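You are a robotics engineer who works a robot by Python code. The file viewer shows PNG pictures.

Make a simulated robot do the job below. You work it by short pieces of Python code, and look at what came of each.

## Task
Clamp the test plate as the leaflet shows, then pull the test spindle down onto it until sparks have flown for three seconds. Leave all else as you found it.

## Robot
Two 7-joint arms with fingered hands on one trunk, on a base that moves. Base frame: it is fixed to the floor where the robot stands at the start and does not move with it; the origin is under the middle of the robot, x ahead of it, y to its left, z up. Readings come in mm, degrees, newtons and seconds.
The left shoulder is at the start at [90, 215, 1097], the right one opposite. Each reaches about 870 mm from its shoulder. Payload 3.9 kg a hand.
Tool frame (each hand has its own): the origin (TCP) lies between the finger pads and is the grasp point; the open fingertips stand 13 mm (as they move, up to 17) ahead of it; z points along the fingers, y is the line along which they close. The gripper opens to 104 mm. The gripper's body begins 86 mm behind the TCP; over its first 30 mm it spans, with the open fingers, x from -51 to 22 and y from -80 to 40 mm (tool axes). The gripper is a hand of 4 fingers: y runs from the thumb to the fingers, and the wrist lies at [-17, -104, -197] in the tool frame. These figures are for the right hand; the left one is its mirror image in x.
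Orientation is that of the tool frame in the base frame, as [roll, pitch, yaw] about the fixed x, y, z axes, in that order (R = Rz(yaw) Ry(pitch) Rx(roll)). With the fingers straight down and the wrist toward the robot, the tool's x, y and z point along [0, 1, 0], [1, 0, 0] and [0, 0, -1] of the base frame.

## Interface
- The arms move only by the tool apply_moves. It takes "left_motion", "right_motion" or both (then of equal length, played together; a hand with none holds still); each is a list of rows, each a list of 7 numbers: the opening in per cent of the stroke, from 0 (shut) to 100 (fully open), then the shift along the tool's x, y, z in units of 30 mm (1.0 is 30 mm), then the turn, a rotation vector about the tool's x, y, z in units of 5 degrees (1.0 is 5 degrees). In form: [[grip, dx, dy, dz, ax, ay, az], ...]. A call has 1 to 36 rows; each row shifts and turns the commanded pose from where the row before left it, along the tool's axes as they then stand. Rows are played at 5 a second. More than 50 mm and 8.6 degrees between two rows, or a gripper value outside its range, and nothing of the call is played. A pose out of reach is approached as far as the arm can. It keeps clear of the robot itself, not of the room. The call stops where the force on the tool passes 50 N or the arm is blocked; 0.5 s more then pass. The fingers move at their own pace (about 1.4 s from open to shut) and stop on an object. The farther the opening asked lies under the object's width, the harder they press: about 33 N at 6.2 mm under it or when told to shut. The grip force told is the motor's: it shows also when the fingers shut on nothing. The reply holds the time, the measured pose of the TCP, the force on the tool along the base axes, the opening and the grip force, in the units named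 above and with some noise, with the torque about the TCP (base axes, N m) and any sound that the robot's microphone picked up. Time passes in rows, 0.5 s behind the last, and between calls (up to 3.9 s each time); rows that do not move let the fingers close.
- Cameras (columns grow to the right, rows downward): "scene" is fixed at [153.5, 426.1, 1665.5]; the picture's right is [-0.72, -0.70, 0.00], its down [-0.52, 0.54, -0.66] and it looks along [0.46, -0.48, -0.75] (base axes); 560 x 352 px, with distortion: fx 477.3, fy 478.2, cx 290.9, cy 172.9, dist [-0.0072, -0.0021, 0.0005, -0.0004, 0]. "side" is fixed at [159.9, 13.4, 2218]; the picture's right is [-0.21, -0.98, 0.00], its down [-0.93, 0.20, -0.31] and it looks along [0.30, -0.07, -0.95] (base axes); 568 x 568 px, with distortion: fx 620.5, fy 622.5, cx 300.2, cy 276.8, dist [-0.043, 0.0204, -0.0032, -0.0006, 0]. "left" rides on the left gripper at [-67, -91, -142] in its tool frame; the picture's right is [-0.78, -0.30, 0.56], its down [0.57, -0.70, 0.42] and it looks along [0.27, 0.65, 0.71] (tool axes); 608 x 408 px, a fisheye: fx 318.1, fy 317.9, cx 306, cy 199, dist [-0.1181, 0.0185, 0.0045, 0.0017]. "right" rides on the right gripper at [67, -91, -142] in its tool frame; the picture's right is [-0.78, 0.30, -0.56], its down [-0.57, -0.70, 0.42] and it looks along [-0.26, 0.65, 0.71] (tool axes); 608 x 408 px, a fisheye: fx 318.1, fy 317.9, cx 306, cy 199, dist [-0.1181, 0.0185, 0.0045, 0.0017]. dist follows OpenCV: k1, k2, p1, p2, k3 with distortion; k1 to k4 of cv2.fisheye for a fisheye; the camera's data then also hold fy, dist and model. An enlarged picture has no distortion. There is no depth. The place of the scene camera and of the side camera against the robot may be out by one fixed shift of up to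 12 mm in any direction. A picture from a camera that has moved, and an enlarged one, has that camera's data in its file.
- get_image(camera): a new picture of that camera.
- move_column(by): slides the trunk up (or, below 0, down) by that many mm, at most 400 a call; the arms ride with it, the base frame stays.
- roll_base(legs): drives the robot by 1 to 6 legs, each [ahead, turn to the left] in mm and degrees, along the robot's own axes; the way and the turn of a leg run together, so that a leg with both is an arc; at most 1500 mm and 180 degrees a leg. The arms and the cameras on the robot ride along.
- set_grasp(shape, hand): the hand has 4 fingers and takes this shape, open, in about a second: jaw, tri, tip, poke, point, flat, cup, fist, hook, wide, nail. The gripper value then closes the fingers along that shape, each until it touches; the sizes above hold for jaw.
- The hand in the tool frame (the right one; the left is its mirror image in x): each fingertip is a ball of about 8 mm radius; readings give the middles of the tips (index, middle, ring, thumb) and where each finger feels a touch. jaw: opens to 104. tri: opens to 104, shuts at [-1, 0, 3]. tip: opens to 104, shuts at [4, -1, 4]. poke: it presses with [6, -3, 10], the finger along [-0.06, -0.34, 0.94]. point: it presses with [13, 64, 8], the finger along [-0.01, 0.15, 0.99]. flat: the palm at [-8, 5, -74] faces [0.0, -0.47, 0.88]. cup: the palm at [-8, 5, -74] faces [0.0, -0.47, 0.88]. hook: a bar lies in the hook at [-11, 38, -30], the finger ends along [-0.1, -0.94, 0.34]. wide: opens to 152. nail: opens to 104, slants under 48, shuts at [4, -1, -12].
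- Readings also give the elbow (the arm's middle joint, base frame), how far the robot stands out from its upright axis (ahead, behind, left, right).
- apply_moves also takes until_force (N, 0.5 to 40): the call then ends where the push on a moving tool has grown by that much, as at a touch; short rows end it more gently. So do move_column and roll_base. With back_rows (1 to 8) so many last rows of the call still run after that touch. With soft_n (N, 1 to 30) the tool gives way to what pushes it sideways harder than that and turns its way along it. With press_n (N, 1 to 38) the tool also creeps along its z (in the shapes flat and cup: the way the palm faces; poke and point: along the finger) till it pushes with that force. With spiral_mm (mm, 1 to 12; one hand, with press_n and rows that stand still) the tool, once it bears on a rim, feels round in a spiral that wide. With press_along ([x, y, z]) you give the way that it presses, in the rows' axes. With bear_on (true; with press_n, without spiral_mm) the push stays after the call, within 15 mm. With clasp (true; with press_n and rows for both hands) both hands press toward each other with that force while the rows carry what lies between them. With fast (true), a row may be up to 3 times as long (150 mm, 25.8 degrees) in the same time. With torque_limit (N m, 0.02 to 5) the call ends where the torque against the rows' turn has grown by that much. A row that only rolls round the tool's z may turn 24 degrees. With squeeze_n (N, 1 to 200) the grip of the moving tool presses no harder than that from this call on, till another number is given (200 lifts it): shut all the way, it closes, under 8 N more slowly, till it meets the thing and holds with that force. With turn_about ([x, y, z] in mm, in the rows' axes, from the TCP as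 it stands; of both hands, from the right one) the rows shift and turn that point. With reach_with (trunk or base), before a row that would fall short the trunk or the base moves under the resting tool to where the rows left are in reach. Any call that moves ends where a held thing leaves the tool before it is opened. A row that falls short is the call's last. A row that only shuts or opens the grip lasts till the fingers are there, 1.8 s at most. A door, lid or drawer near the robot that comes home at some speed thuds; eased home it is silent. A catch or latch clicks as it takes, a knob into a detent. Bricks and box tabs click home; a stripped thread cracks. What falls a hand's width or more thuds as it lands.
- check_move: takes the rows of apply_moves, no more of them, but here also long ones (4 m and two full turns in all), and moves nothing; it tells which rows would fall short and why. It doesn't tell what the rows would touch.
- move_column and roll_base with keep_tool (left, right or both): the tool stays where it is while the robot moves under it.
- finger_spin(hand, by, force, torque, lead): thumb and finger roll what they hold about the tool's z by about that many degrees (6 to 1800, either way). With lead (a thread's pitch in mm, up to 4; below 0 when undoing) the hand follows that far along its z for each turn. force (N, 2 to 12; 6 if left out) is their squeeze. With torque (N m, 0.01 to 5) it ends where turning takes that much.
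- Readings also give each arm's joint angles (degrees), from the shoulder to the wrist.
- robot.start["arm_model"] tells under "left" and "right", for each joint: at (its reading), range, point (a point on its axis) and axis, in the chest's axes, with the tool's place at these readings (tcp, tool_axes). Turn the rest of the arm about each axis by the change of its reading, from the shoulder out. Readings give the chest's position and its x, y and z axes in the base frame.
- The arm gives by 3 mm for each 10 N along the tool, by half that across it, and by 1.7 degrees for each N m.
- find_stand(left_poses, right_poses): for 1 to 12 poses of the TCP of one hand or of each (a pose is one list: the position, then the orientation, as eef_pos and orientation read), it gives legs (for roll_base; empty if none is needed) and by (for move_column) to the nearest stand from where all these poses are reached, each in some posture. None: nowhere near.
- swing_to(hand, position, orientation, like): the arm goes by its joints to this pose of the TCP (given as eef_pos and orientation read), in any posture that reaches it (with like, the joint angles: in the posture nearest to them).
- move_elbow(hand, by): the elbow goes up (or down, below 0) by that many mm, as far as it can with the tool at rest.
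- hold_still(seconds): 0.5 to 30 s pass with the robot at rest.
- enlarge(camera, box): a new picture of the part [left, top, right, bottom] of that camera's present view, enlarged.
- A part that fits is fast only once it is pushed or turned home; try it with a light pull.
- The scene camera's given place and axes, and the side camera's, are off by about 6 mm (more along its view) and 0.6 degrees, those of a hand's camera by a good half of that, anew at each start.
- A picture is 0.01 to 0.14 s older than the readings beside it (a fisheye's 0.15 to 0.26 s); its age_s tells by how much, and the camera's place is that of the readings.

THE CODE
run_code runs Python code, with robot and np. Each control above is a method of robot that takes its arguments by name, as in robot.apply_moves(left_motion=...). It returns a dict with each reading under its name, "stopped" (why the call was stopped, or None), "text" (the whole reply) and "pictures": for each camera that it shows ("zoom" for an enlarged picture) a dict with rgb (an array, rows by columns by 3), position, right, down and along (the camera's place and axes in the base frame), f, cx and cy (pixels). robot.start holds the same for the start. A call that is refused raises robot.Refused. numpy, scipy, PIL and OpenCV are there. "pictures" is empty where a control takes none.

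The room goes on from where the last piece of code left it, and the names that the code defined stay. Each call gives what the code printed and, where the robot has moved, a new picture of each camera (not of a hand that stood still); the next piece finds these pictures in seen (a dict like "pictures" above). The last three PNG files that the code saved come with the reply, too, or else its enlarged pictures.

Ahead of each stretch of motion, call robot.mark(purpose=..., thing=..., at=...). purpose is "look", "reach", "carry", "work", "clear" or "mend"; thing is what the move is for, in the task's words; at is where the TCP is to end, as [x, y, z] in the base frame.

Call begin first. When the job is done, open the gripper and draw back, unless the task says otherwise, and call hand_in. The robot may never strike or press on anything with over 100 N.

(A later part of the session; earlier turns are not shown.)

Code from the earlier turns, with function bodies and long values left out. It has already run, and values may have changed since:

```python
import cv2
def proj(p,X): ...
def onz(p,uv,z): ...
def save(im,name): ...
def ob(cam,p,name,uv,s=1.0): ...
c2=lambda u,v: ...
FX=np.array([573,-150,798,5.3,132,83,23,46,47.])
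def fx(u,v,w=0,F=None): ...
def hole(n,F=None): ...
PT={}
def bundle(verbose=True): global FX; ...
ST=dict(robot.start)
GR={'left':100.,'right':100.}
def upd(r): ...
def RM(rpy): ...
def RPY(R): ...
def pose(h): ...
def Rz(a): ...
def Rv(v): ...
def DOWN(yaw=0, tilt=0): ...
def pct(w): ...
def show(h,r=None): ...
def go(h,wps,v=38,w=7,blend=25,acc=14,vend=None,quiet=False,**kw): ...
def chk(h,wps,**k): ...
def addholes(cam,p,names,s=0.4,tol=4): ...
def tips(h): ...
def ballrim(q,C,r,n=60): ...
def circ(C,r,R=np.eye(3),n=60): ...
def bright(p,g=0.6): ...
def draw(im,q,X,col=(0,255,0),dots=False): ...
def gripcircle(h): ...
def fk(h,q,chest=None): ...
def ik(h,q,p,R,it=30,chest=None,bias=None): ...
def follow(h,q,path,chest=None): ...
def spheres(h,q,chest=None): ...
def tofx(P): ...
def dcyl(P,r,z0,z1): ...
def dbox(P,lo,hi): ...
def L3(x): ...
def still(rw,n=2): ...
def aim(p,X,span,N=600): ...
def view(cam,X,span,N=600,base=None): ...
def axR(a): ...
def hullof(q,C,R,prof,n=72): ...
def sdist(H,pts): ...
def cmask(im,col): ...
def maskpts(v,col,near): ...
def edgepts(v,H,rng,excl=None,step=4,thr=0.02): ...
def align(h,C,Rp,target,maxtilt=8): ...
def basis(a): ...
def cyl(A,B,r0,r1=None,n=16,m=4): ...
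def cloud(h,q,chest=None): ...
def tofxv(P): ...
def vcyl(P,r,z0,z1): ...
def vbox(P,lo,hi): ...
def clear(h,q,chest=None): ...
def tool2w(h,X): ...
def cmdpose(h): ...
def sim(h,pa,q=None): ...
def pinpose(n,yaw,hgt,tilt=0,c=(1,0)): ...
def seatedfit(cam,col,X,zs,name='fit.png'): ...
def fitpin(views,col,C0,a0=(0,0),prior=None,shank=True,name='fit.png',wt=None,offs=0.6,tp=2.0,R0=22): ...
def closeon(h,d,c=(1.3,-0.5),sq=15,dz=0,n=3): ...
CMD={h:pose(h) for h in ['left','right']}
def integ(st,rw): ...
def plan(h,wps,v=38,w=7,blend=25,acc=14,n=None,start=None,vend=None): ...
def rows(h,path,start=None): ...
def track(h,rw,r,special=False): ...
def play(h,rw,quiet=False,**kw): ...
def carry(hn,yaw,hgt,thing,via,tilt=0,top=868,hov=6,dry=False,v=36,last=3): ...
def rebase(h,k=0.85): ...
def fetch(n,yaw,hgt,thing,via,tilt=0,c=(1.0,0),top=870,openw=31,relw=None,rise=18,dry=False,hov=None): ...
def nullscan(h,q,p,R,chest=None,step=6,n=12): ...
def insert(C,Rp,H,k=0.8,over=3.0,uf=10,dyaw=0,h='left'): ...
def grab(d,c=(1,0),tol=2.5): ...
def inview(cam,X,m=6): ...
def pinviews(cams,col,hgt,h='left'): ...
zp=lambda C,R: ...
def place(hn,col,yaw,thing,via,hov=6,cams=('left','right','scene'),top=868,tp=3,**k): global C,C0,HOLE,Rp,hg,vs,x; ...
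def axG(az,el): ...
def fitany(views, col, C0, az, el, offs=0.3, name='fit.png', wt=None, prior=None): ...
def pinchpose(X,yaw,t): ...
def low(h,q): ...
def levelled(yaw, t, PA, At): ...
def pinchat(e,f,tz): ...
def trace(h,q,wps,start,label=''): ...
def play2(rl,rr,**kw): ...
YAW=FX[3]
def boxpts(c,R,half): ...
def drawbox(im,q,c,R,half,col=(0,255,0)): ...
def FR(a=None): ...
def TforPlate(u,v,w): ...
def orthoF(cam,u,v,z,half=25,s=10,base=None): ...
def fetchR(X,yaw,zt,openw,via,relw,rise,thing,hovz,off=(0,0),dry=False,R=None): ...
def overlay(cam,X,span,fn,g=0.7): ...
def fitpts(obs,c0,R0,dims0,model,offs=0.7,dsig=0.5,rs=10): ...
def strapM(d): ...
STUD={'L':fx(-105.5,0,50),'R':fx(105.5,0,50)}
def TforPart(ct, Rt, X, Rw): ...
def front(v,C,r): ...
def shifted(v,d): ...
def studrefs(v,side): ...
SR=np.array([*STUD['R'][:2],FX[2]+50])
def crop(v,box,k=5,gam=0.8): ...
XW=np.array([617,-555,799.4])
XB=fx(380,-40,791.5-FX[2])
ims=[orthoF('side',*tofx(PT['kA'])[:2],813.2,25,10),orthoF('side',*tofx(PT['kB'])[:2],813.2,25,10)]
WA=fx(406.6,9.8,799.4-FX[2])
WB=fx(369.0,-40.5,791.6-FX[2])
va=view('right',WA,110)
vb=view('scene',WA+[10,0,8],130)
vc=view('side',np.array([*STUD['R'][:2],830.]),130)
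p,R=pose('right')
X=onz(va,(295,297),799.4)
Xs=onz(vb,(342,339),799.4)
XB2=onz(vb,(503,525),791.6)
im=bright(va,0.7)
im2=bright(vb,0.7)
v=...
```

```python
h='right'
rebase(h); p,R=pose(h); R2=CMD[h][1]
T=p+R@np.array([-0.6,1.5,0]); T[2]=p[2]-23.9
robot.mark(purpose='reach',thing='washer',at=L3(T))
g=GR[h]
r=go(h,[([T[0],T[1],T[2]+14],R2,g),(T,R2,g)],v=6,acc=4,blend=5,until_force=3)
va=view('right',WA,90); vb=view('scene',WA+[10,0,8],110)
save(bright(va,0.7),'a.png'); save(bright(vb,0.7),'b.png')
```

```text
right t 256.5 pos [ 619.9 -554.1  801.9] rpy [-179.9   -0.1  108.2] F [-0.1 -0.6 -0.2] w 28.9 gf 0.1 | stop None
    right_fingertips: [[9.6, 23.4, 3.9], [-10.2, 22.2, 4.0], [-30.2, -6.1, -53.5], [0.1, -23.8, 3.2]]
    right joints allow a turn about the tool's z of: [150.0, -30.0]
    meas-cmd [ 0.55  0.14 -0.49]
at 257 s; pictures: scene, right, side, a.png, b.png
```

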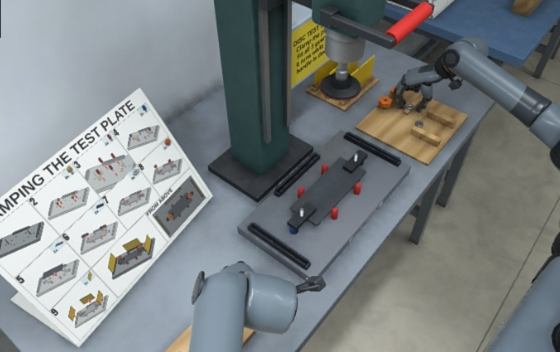

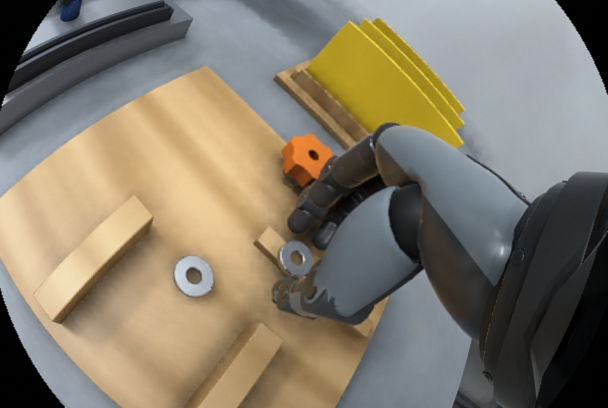

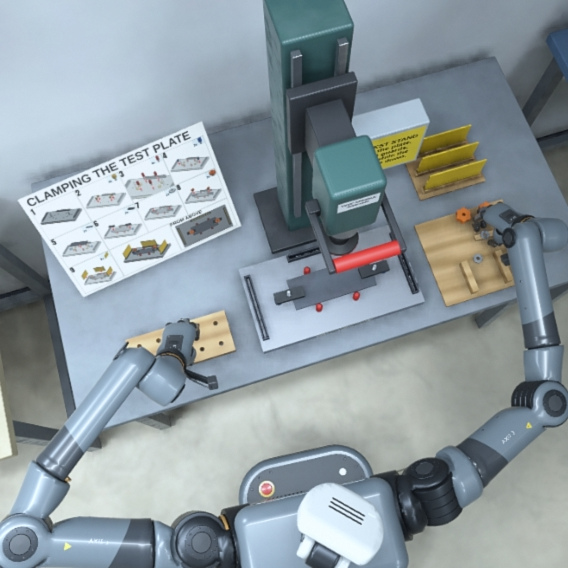

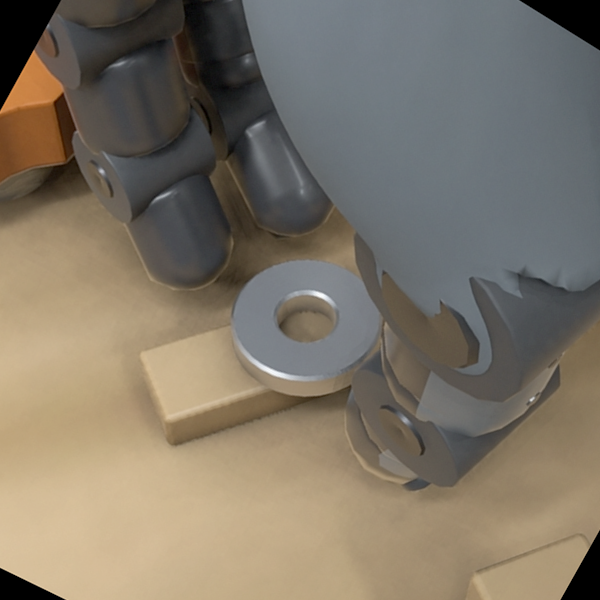

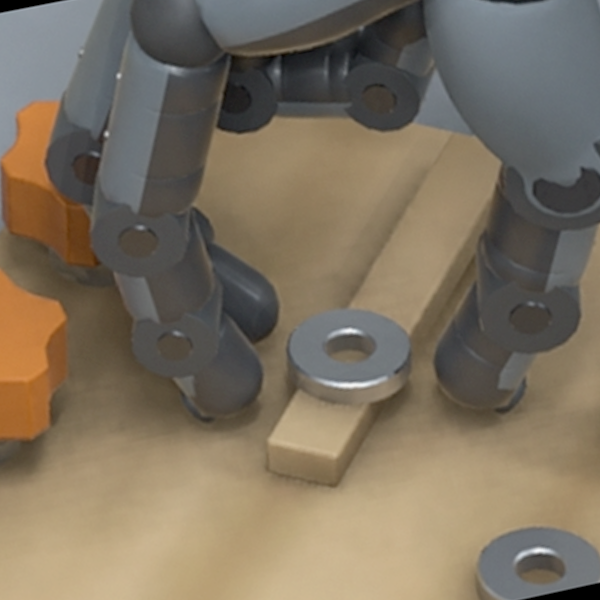

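```python
p,R=pose('right')
for z in(799.4,797,795): X=onz(va,(307,317),z); print(z,'true tool',R.T@(X-p)+[-1,2.5,-1])
im=bright(va,0.7); im2=bright(vb,0.7)
for v,i in((va,im),(vb,im2)):
    for t in np.array(ST['right_fingertips'])[[0,1,3]]:
        for o,col in(((1,-2.5,1),(255,0,0)),):
            Xb=p+R@(t+o); uv=proj(v,ballrim(v,Xb,7.5,24)); cv2.polylines(i,[uv.astype(np.int32)],True,col,1)
save(np.hstack([im,im2]),'a.png')
vc=view('side',WA+[0,0,5],110); im3=bright(vc,0.7)
for t in np.array(ST['right_fingertips'])[[0,1,3]]:
    Xb=p+R@(t+[1,-2.5,1]); uv=proj(vc,ballrim(vc,Xb,7.5,24)); cv2.polylines(im3,[uv.astype(np.int32)],True,(255,0,0),1)
save(im3,'b.png'); print(proj(vc,[WA]),proj(vb,[WA]))
```

```text
799.4 true tool [-0.14 -3.82  1.51]
797 true tool [-1.17 -2.34  3.91]
795 true tool [-2.02 -1.1   5.9 ]
[[300.   312.47]] [[348.97 349.03]]
at 257 s; pictures: a.png, b.png
```

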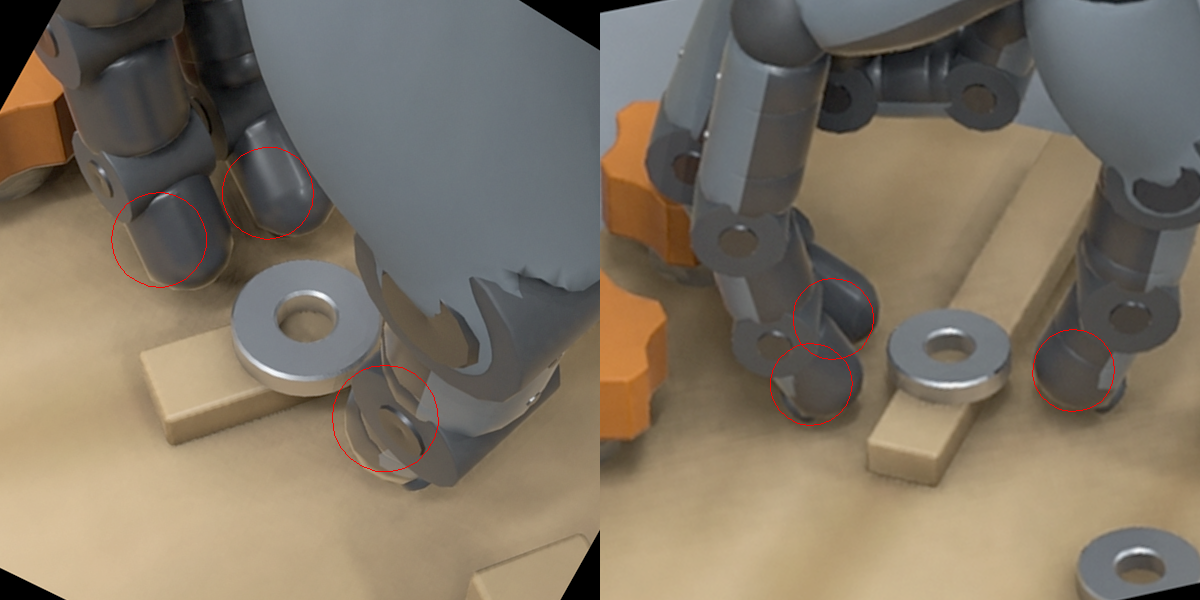

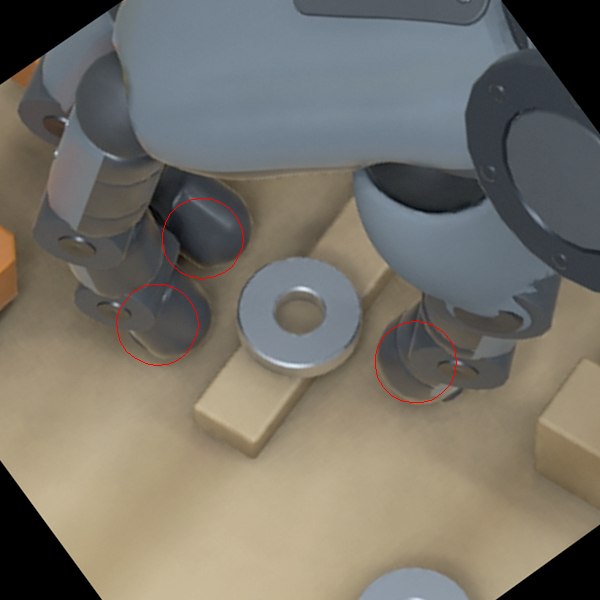

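```python
h='right'
r=play(h,[[0,0,0,0,0,0,0],[0,0,0,0,0,0,0]],squeeze_n=7)
va=view('right',WA,90); vb=view('scene',WA+[10,0,8],110)
save(bright(va,0.7),'a.png'); save(bright(vb,0.7),'b.png')
```

```text
right t 257.8 pos [ 619.8 -554.1  802.9] rpy [-179.8    0.   108.1] F [ 1.  -0.8  0.7] w 12.6 gf 7.4 | stop None
    left_mean force: [0.15, -0.15, 0.25]
    right_mean force: [0.66, 0.14, 0.31]
    right_fingertips: [[8.3, 15.3, 4.6], [-11.7, 10.7, 4.5], [-30.0, -7.5, -56.9], [-0.1, -17.4, 2.8]]
    right_touch: [[6.7, 9.8, 5.0], [-7.9, 8.1, 4.1], -, [1.5, -11.5, 3.3]]
    right joints allow a turn about the tool's z of: [150.0, -30.0]
    meas-cmd [0.32 0.1  0.36]
at 258 s; pictures: scene, right, side, a.png, b.png
```

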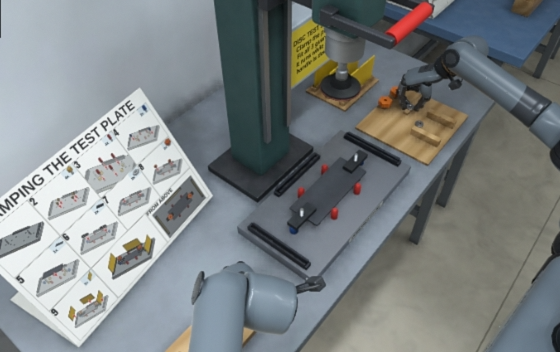

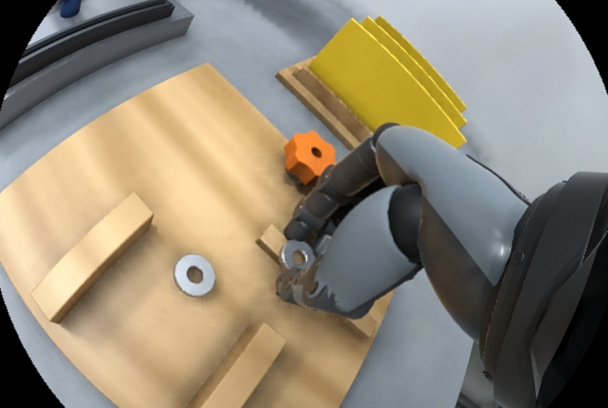

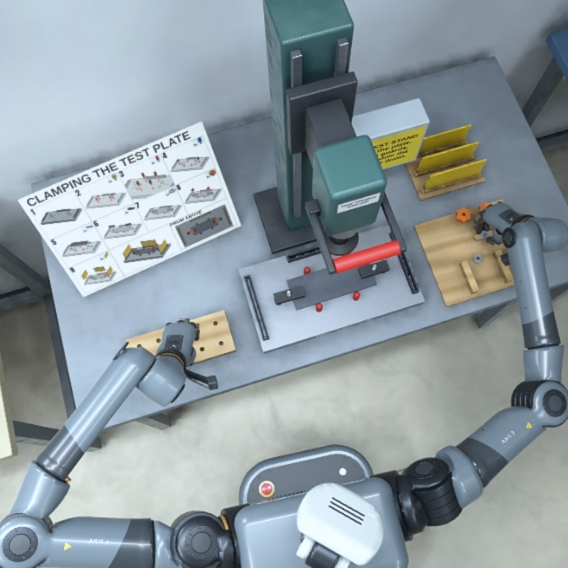

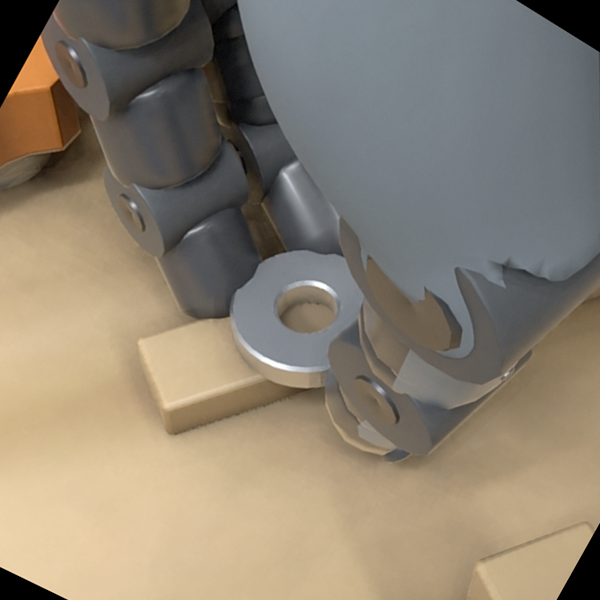

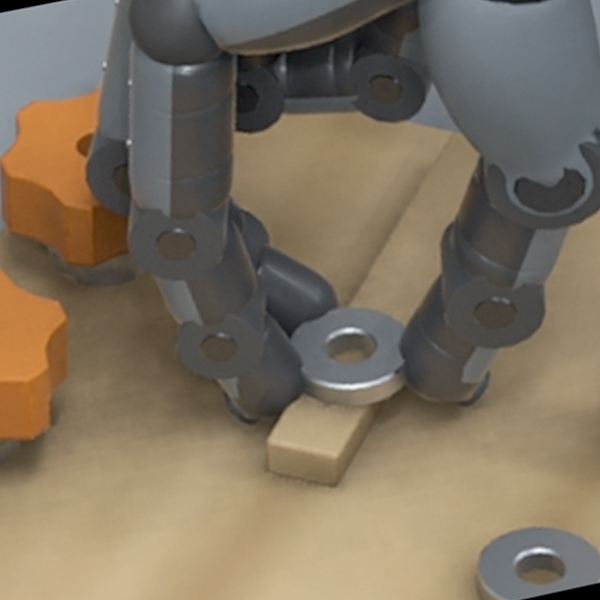

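```python
h='right'
rebase(h); p0,R0=CMD[h]
ct=np.array([1.5,-2.8,3.0]); R2=DOWN(YAW+2)
T=SR+[0,0,4+4.5]-R2@ct
robot.mark(purpose='carry',thing='washer',at=L3(T))
lift=[(p0+[0,0,z],R0,0) for z in(3,9)]
CM=CMD[h]
wps=[(p0+[0,0,34],R0,0),(fx(300,6,868-FX[2]),DOWN(14),0),(fx(150,2,882-FX[2]),R2,0),(T+[0,0,15],R2,0),(T,R2,0)]
pa=lift+plan(h,wps,v=30,acc=7,blend=[16,25,25,10],vend=3,start=(lift[-1][0],R0)); print(len(pa),sim(h,pa))
for q in pa: print(tofx(q[0]))
r=play(h,still(rows(h,pa),2))
S=SR+[0,0,2]
va=view('right',S,80); vc=view('scene',S,80); 
save(bright(va,0.8),'a.png'); save(bright(vc,0.8),'c.png')
for v in(va,vc): print(studrefs(v,'R'), proj(v,[SR]))
```

```text
17 ('clear', (83, 'cam', 'disc'), 'ikerr', np.float64(0.0), 'q', array([ 39.,  78., -30., 122.,  63., -72.,  45.]))
[405.85  12.66 805.85]
[405.85  12.66 811.85]
[405.85  12.66 819.4 ]
[403.35  12.51 831.89]
[388.52  11.57 841.95]
[361.95   9.9  849.77]
[333.6    8.12 858.11]
[305.12   6.46 865.73]
[276.01   5.36 870.24]
[246.55   4.57 872.99]
[217.09   3.79 875.74]
[187.63   3.   878.49]
[158.16   2.31 881.  ]
[131.43   2.37 881.6 ]
[112.19   2.75 880.47]
[106.95   2.85 872.43]
[106.9    2.85 866.1 ]
right t 261.8 pos [ 579.3 -258.6  865.4] rpy [179.9   0.   97.4] F [ 0.4 -0.3  0. ] w 11.0 gf 6.9 | stop None
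    left_mean force: [-0.22, -0.42, -0.51]
    right_mean force: [-0.01, -0.28, -0.43]
    right_fingertips: [[8.1, 13.9, 4.4], [-11.7, 10.7, 4.5], [-29.9, -4.2, -64.6], [-0.1, -17.4, 2.8]]
    right_touch: [[7.7, 9.2, 3.5], [-8.1, 5.8, 3.6], -, [0.4, -11.5, 2.9]]
    right joints allow a turn about the tool's z of: [160.0, -200.0]
    meas-cmd [-2.24 -0.88 -0.49]
{'base': array([300.  , 513.17]), 'band': array([300.  , 417.77])} [[300.  308.9]]
{'base': array([300. , 587.4]), 'band': array([300.  , 442.09])} [[300.   310.57]]
at 262 s; pictures: scene, right, side, a.png, c.png
```

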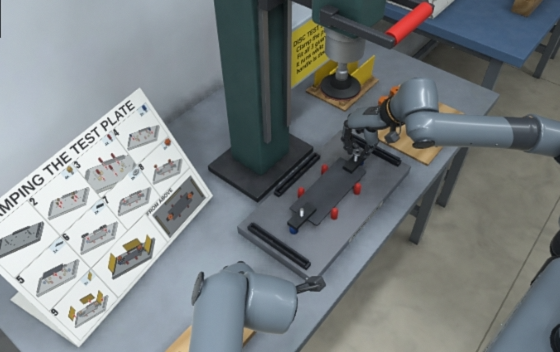

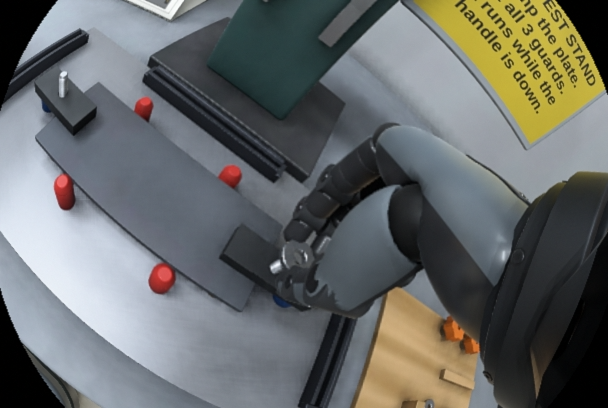

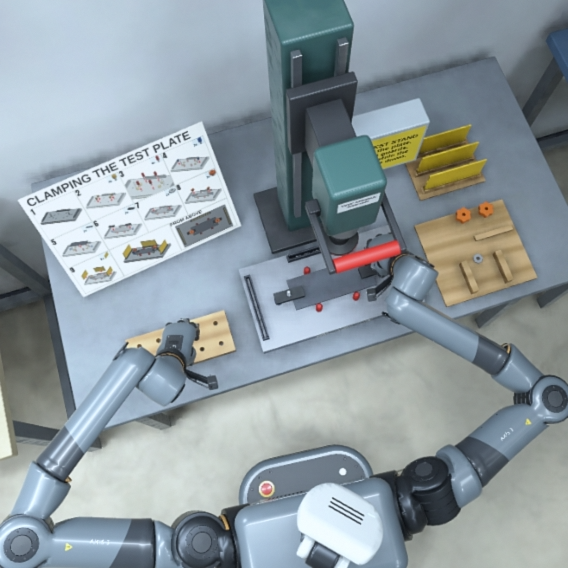

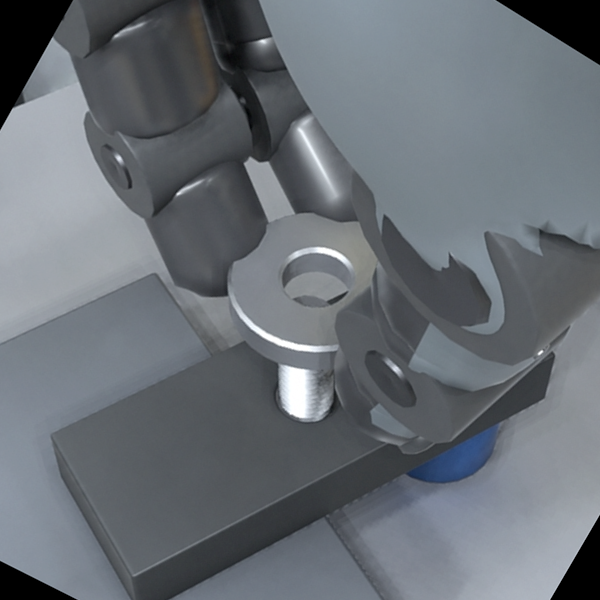

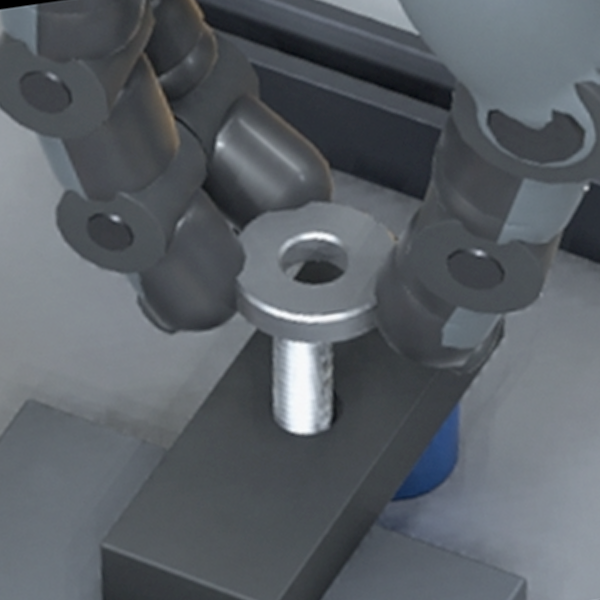

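```python
def tri2(obs):
    A=np.zeros((3,3)); b=np.zeros(3); rays=[]
    for v,uv in obs:
        o=v['position']; d=onz(v,uv,800.)-o; d/=np.linalg.norm(d); M=np.eye(3)-np.outer(d,d); A+=M; b+=M@o; rays.append((o,d))
    X=np.linalg.solve(A,b); return X,[round(float(np.linalg.norm(np.cross(X-o,d))),2) for o,d in rays]
o=[(shifted(va,(6,6)),(318,276)),(shifted(vc,(3,2.5)),(313.5,257.5))]
X,e=tri2(o); print(FR().T@(X-SR),e)
for v,uv in o: print([FR().T@(onz(v,uv,SR[2]+z)-SR) for z in(7,8,9,10)])
p,R=pose('right'); print(R.T@(X-p))
```

```text
[ 1.02 -1.23  9.71] [0.33, 0.33]
[array([1.95, 0.2 , 7.  ]), array([ 1.54, -0.47,  8.  ]), array([ 1.13, -1.13,  9.  ]), array([ 0.72, -1.79, 10.  ])]
[array([3.74, 0.34, 7.  ]), array([ 2.84, -0.12,  8.  ]), array([ 1.94, -0.58,  9.  ]), array([ 1.04, -1.03, 10.  ])]
[ 1.37 -0.73  1.08]
at 262 s; pictures: none, as the robot has not moved
```

```python
h='right'
rebase(h); p,R=CMD[h]; d=FR()@np.array([-1.1,1.1,0])
pa=[(p+d*0.8+[0,0,-2.2],R,0),(p+d+[0,0,-4.6],R,0)]
r=play(h,still(rows(h,pa),2),until_force=2.5)
va=view('right',S,80); vc=view('scene',S,80); 
save(bright(va,0.8),'a.png'); save(bright(vc,0.8),'c.png')
for v in(va,vc): print(studrefs(v,'R'), proj(v,[SR]))
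```

```text
right t 262.8 pos [ 581.8 -255.6  861.6] rpy [179.9   0.   97.4] F [0.9 0.4 0.1] w 11.1 gf 7.1 | stop None
    left_mean force: [-0.21, -0.22, 0.11]
    right_mean force: [0.15, -0.13, 0.01]
    right_fingertips: [[8.1, 13.9, 4.4], [-11.7, 10.7, 4.5], [-29.9, -4.2, -64.6], [1.5, -17.3, 2.6]]
    right_touch: [[6.6, 9.9, 3.7], [-8.4, 5.8, 4.3], -, [2.1, -11.6, 3.7]]
    right joints allow a turn about the tool's z of: [130.0, -200.0]
    meas-cmd [0.82 1.17 0.51]
{'base': array([300.  , 516.37]), 'band': array([300.  , 419.33])} [[300.   309.07]]
{'base': array([300. , 587.4]), 'band': array([300.  , 442.09])} [[300.   310.57]]
at 263 s; pictures: scene, right, side, a.png, c.png
```

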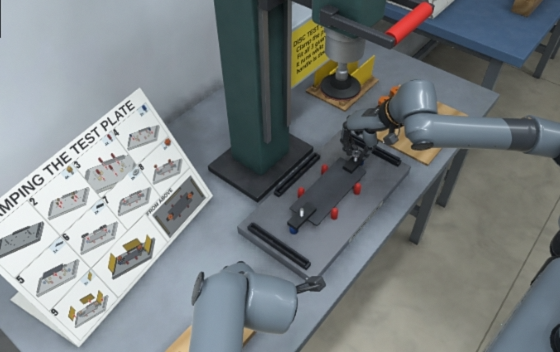

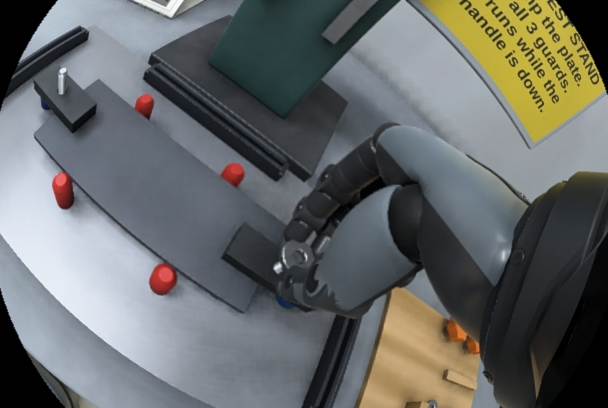

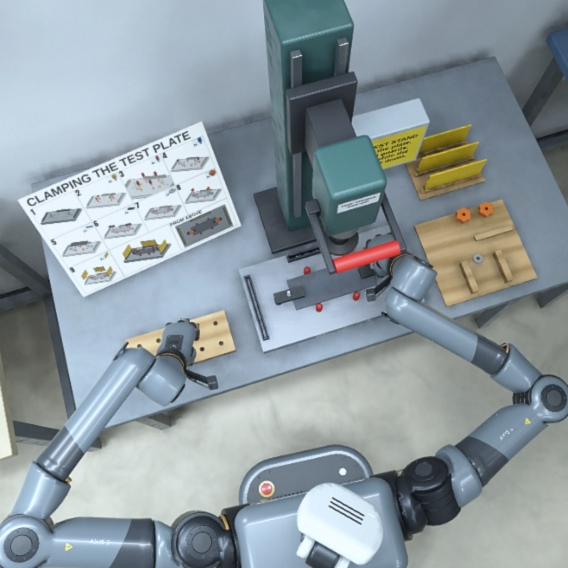

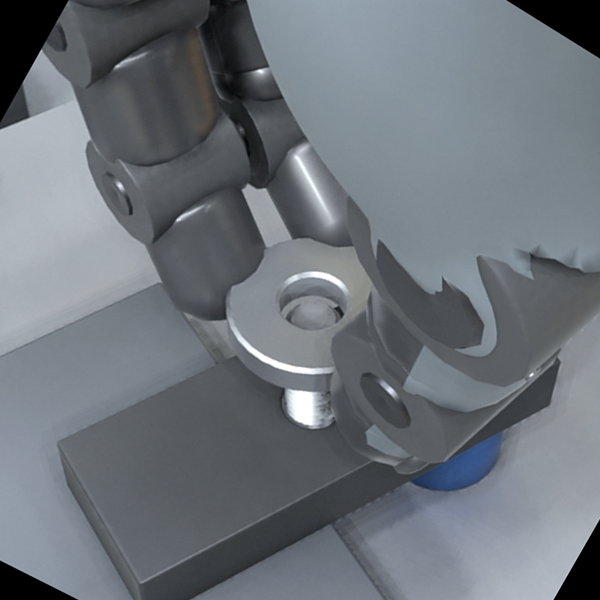

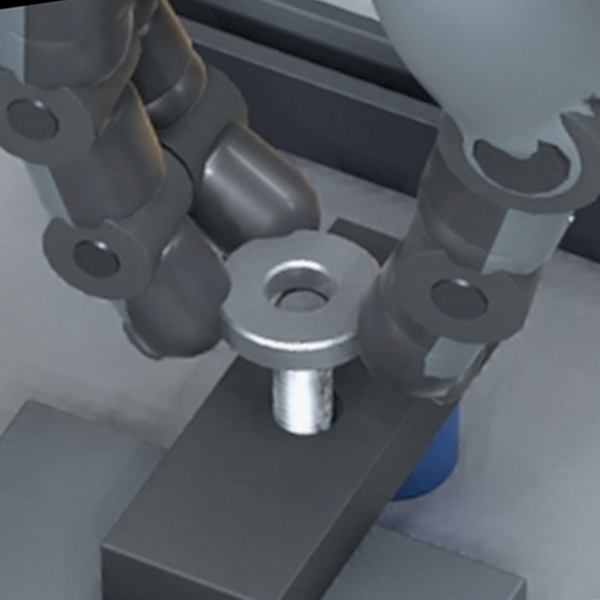

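```python
h='right'
p,R=CMD[h]
robot.mark(purpose='carry',thing='washer',at=L3(p+[0,0,-12]))
pa=[(p+[0,0,-z],R,0) for z in(1.5,3.5,6,9,11,12)]
r=play(h,still(rows(h,pa),1),until_force=2.5)
va=view('right',S,80); vc=view('scene',S,80); 
save(np.hstack([bright(va,0.8),bright(vc,0.8)]),'c.png')
```

```text
right t 264.4 pos [ 580.6 -256.3  850. ] rpy [179.9   0.   97.4] F [-0.4 -0.1  0.9] w 9.9 gf 6.6 | stop None
    right_fingertips: [[8.1, 13.9, 4.4], [-11.7, 10.7, 4.5], [-29.9, -4.2, -64.6], [0.0, -17.5, 3.2]]
    right_touch: [[7.4, 10.0, 4.1], [-8.8, 7.4, 6.3], -, [0.4, -11.0, 3.9]]
    right joints allow a turn about the tool's z of: [130.0, -200.0]
    meas-cmd [-0.27  0.33  0.64]
at 264 s; pictures: scene, right, side, c.png
```

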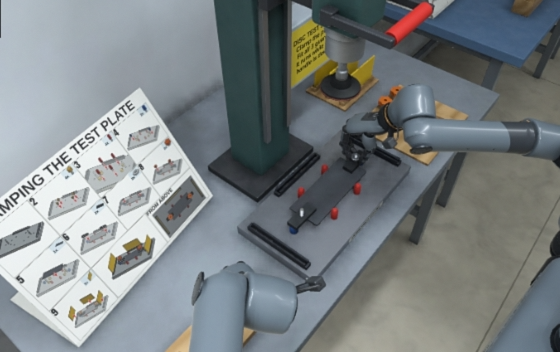

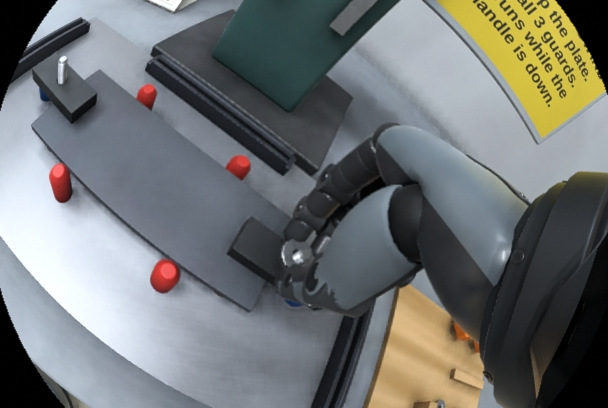

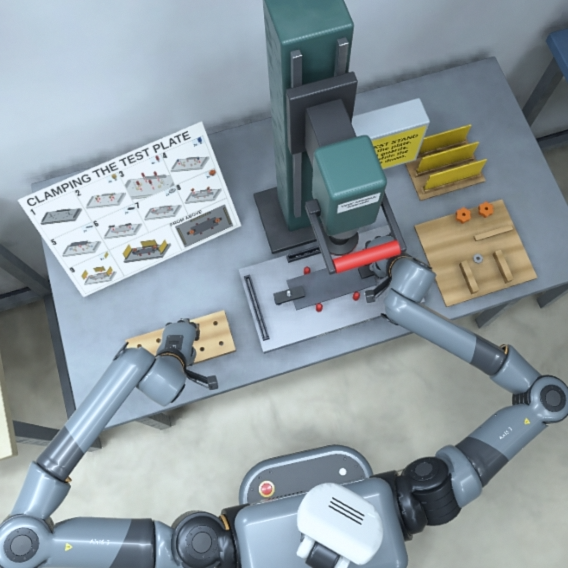

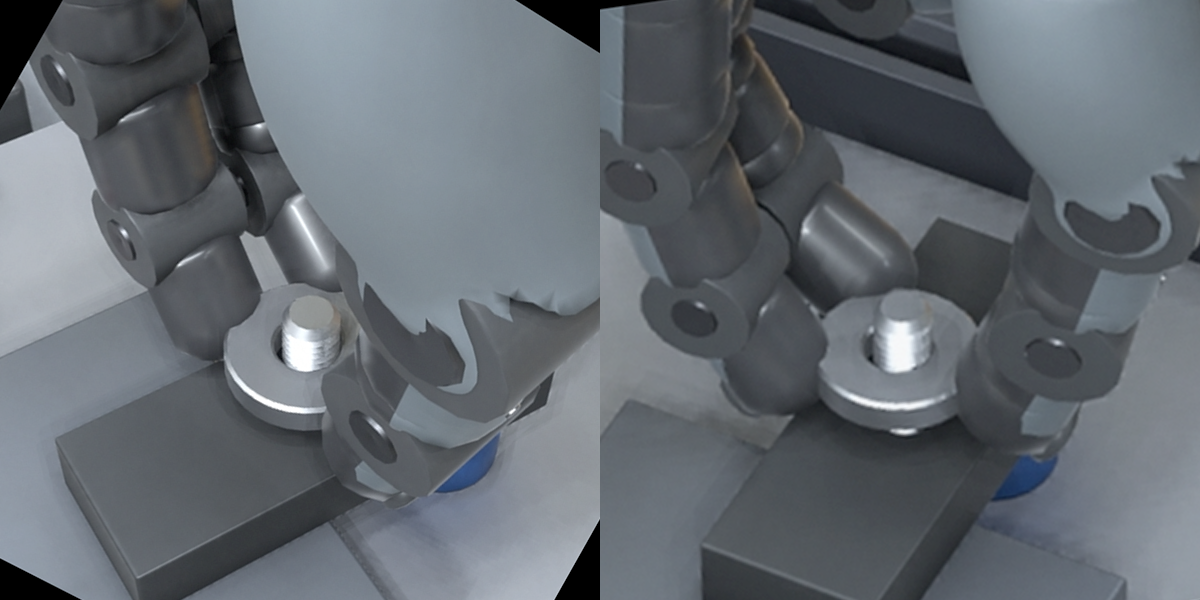

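```python
h='right'
p,R=CMD[h]; g=pct(30)
robot.mark(purpose='clear',thing='washer',at=L3(p+[0,0,34]))
rw=[[g,0,0,0,0,0,0]]+rows(h,[(p+[0,0,z],R,g) for z in(4,13,25,34)])
r=play(h,rw,squeeze_n=200)
robot.mark(purpose='reach',thing='washer',at=L3(WB+[0,0,3]))
r=upd(robot.set_grasp(shape='nail',hand='right')); GR[h]=100; show(h,r); rebase(h)
v=view('scene',SR+[0,0,-12],90); save(bright(v,0.8),'a.png')
im=orthoF('side',375,-60,800,70,4); save(im,'b.png')
```

```text
right t 266.6 pos [ 581.8 -256.3  884.2] rpy [179.9   0.   97.4] F [-0.1  0.6 -0.1] w 30.5 gf 0.1 | stop None
    right_fingertips: [[8.9, 22.8, 4.3], [-11.6, 23.2, 3.9], [-30.3, -7.0, -54.6], [-0.3, -24.2, 3.2]]
    right joints allow a turn about the tool's z of: [160.0, -200.0]
    meas-cmd [0.65 0.23 0.59]
right t 267.5 pos [ 581.8 -256.4  883.9] rpy [179.9   0.   97.4] F [-0.4  0.2  0.2] w 91.5 gf 0.0 | stop None
    right_fingertips: [[12.3, 58.2, 3.2], [-10.7, -3.3, -43.2], [-30.3, -7.0, -54.6], [0.1, -59.2, 1.0]]
at 269 s; pictures: scene, right, side, a.png, b.png
```

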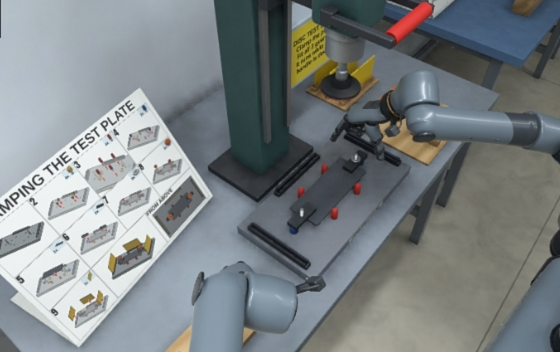

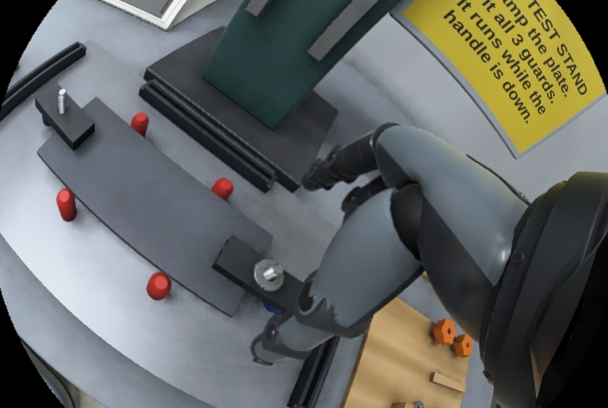

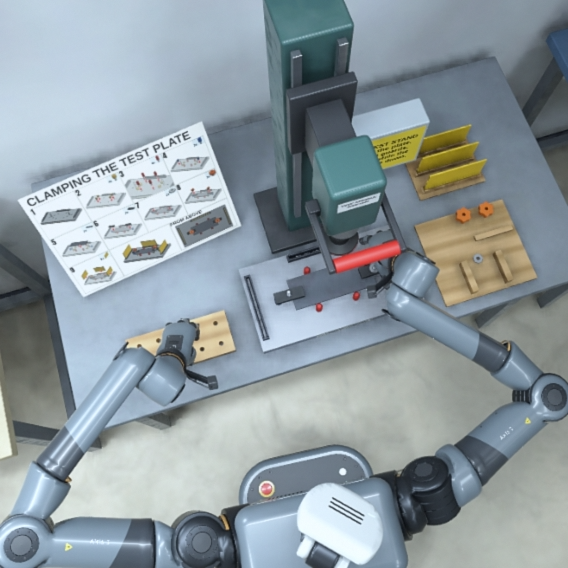

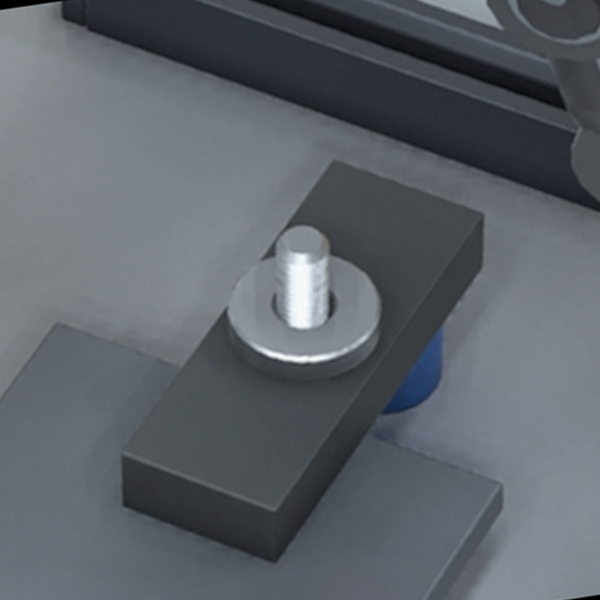

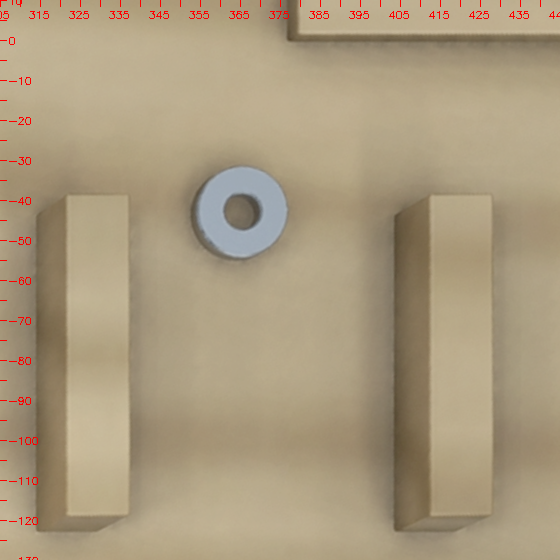

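```python
h='right'
R2=DOWN(0); g=pct(33)
T=np.array([WB[0],WB[1],812.])-R2@np.array([5.0,-3.0,0])
wps=[(fx(290,-28,868-FX[2]),DOWN(1),g),(T+[0,0,30],R2,g),(T,R2,g)]
pa=plan(h,wps,v=34,acc=8,blend=[30,20],vend=4); print(len(pa),sim(h,pa))
for q in pa: print(tofx(q[0]),round(q[2]))
r=play(h,still(rows(h,pa),2))
va=view('right',WB+[0,0,8],100); vb=view('scene',WB+[0,0,10],110); vc=view('side',WB+[0,0,10],110)
save(bright(va,0.8),'a.png'); save(bright(vb,0.8),'b.png'); save(bright(vc,0.8),'c.png')
```

```text
13 ('clear', (83, 'cam', 'disc'), 'ikerr', np.float64(0.0), 'q', array([ 12.,  98., -18.,  98.,  90., -46.,  12.]))
[113.83   0.85 883.18] 97
[128.69  -1.59 881.9 ] 92
[150.51  -5.16 880.02] 83
[179.22  -9.86 877.54] 73
[210.65 -15.01 874.84] 61
[242.08 -20.15 872.13] 50
[273.45 -25.23 869.12] 38
[304.36 -29.62 863.17] 32
[334.76 -33.3  854.19] 32
[361.26 -36.43 845.41] 32
[372.64 -37.78 832.46] 32
[374.25 -37.97 819.3 ] 32
[374.25 -37.97 812.  ] 32
right t 274.4 pos [ 567.3 -528.2  810.7] rpy [180.   -0.2  90.2] F [ 0.  -0.7 -0.4] w 32.5 gf 0.0 | stop None
    left_mean force: [0.08, 0.33, 0.29]
    right_mean force: [-0.09, -0.27, 0.0]
    right_fingertips: [[9.0, 22.6, -12.1], [-10.9, -2.9, -46.2], [-30.3, -7.0, -54.6], [0.9, -25.5, -12.7]]
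    right joints allow a turn about the tool's z of: [170.0, -90.0]
    meas-cmd [ 0.61 -0.62 -0.91]
at 274 s; pictures: scene, right, side, a.png, b.png, c.png
```

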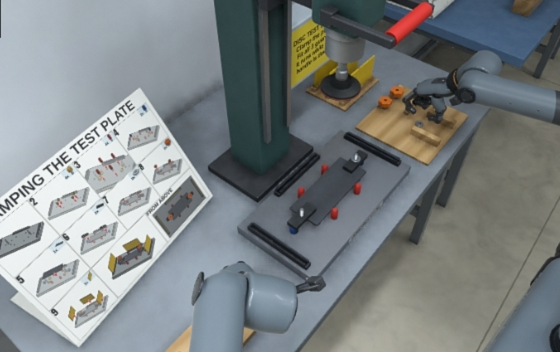

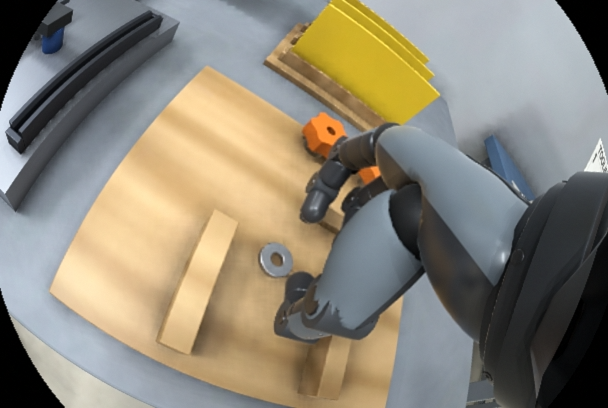

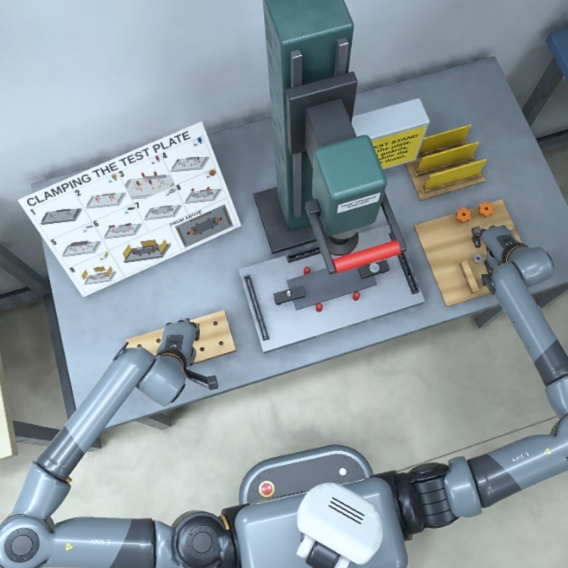

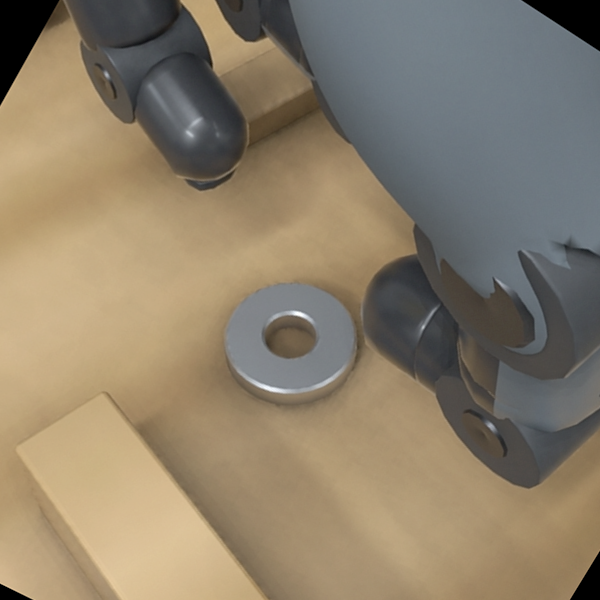

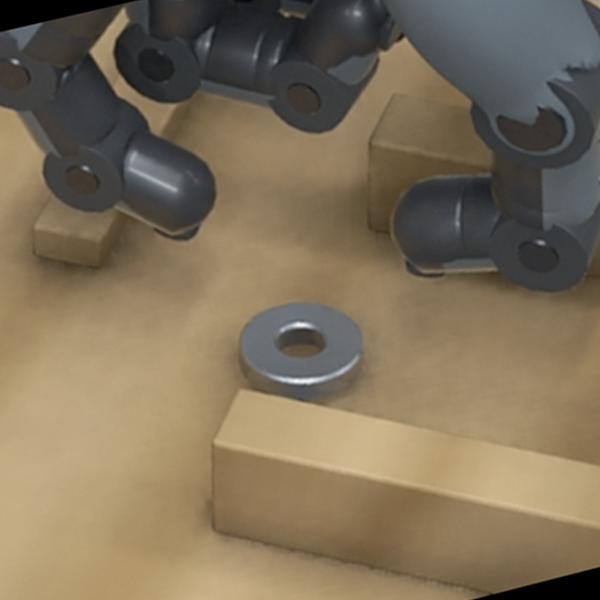

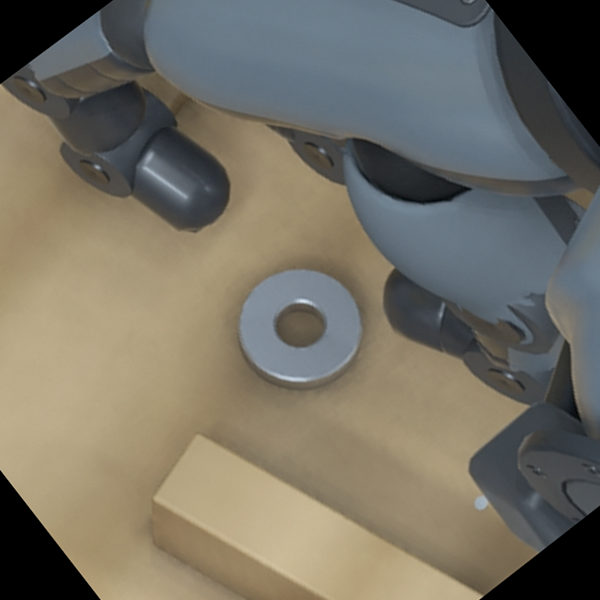

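```python
p,R=pose('right')
I,e1=tri2([(vc,(194,195)),(vb,(180,197)),(va,(204,137))]); Th,e2=tri2([(vc,(421,304)),(vb,(433,222)),(va,(411,306))]); W,e3=tri2([(vc,(300,323)),(vb,(301,339)),(va,(291,335))])
for n,X,e in(('I',I,e1),('T',Th,e2),('W',W,e3)): print(n,X,R.T@(X-p),e)
print('W - mid in tool',R.T@(W-(I+Th)/2))
I,e1=tri2([(vc,(194,195)),(vb,(180,197))]); Th,e2=tri2([(vc,(421,304)),(vb,(433,222))]); W,e3=tri2([(vc,(300,323)),(vb,(301,339))])
print('fixed only',R.T@(W-(I+Th)/2),e1,e2,e3)
Xw=onz(va,(291,335),791.6); Ii=onz(va,(204,137),822.5); Tt=onz(va,(411,306),823); print('right only',R.T@(Xw-(Ii+Tt)/2))
```

```text
I [ 585.94 -519.14  821.  ] [  9.03  18.68 -10.26] [0.85, 0.05, 0.83]
T [ 538.6  -525.33  825.86] [  3.02 -28.69 -15.15] [0.48, 0.09, 0.56]
W [ 562.42 -520.57  793.65] [ 7.58 -4.85 17.08] [1.0, 0.22, 1.2]
W - mid in tool [ 1.56  0.15 29.79]
fixed only [ 1.19  0.48 29.93] [0.08, 0.08] [0.02, 0.02] [0.04, 0.04]
right only [ 1.62  0.59 31.16]
at 274 s; pictures: none, as the robot has not moved
```

```python
h='right'
rebase(h); p,R=pose(h); R2=CMD[h][1]; g=GR[h]
T=p+R@np.array([1.5,0.4,0]); T[2]=789.3
robot.mark(purpose='reach',thing='washer',at=L3([T[0],T[1],785]))
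r=go(h,[([T[0],T[1],T[2]+10],R2,g),(T,R2,g)],v=7,acc=4,blend=5,until_force=3)
if r['stopped'] is None:
    r=play(h,[[g,0,0,0,0,0,0]]*5,press_n=3)
va=view('right',WB,90); vb=view('side',WB,110)
save(bright(va,0.8),'a.png'); save(bright(vb,0.8),'b.png')
```

```text
right t 275.7 pos [ 567.1 -527.   789.3] rpy [180.   -0.2  90.2] F [-0.1  0.5 -1. ] w 32.5 gf 0.2 | stop None
    right_fingertips: [[9.0, 22.6, -12.1], [-10.9, -2.9, -46.2], [-30.3, -7.0, -54.6], [0.9, -25.5, -12.7]]
    right joints allow a turn about the tool's z of: [170.0, -90.0]
    meas-cmd [-0.42 -0.21  0.  ]
right t 277.0 pos [ 566.8 -527.8  783.7] rpy [179.9  -0.2  90.2] F [-0.6  0.5  2.4] w 32.6 gf 0.0 | stop None
    left_mean force: [0.05, 0.07, 0.11]
    right_mean force: [0.03, -0.37, 0.15]
    right_fingertips: [[9.0, 22.6, -12.1], [-10.9, -2.9, -46.2], [-30.3, -7.0, -54.6], [0.9, -25.5, -12.7]]
    right_touch: [[13.0, 18.1, -4.3], -, -, [6.1, -20.6, -4.6]]
    right joints allow a turn about the tool's z of: [170.0, -90.0]
    meas-cmd [-0.09  0.07  0.72]
at 277 s; pictures: scene, right, side, a.png, b.png
```

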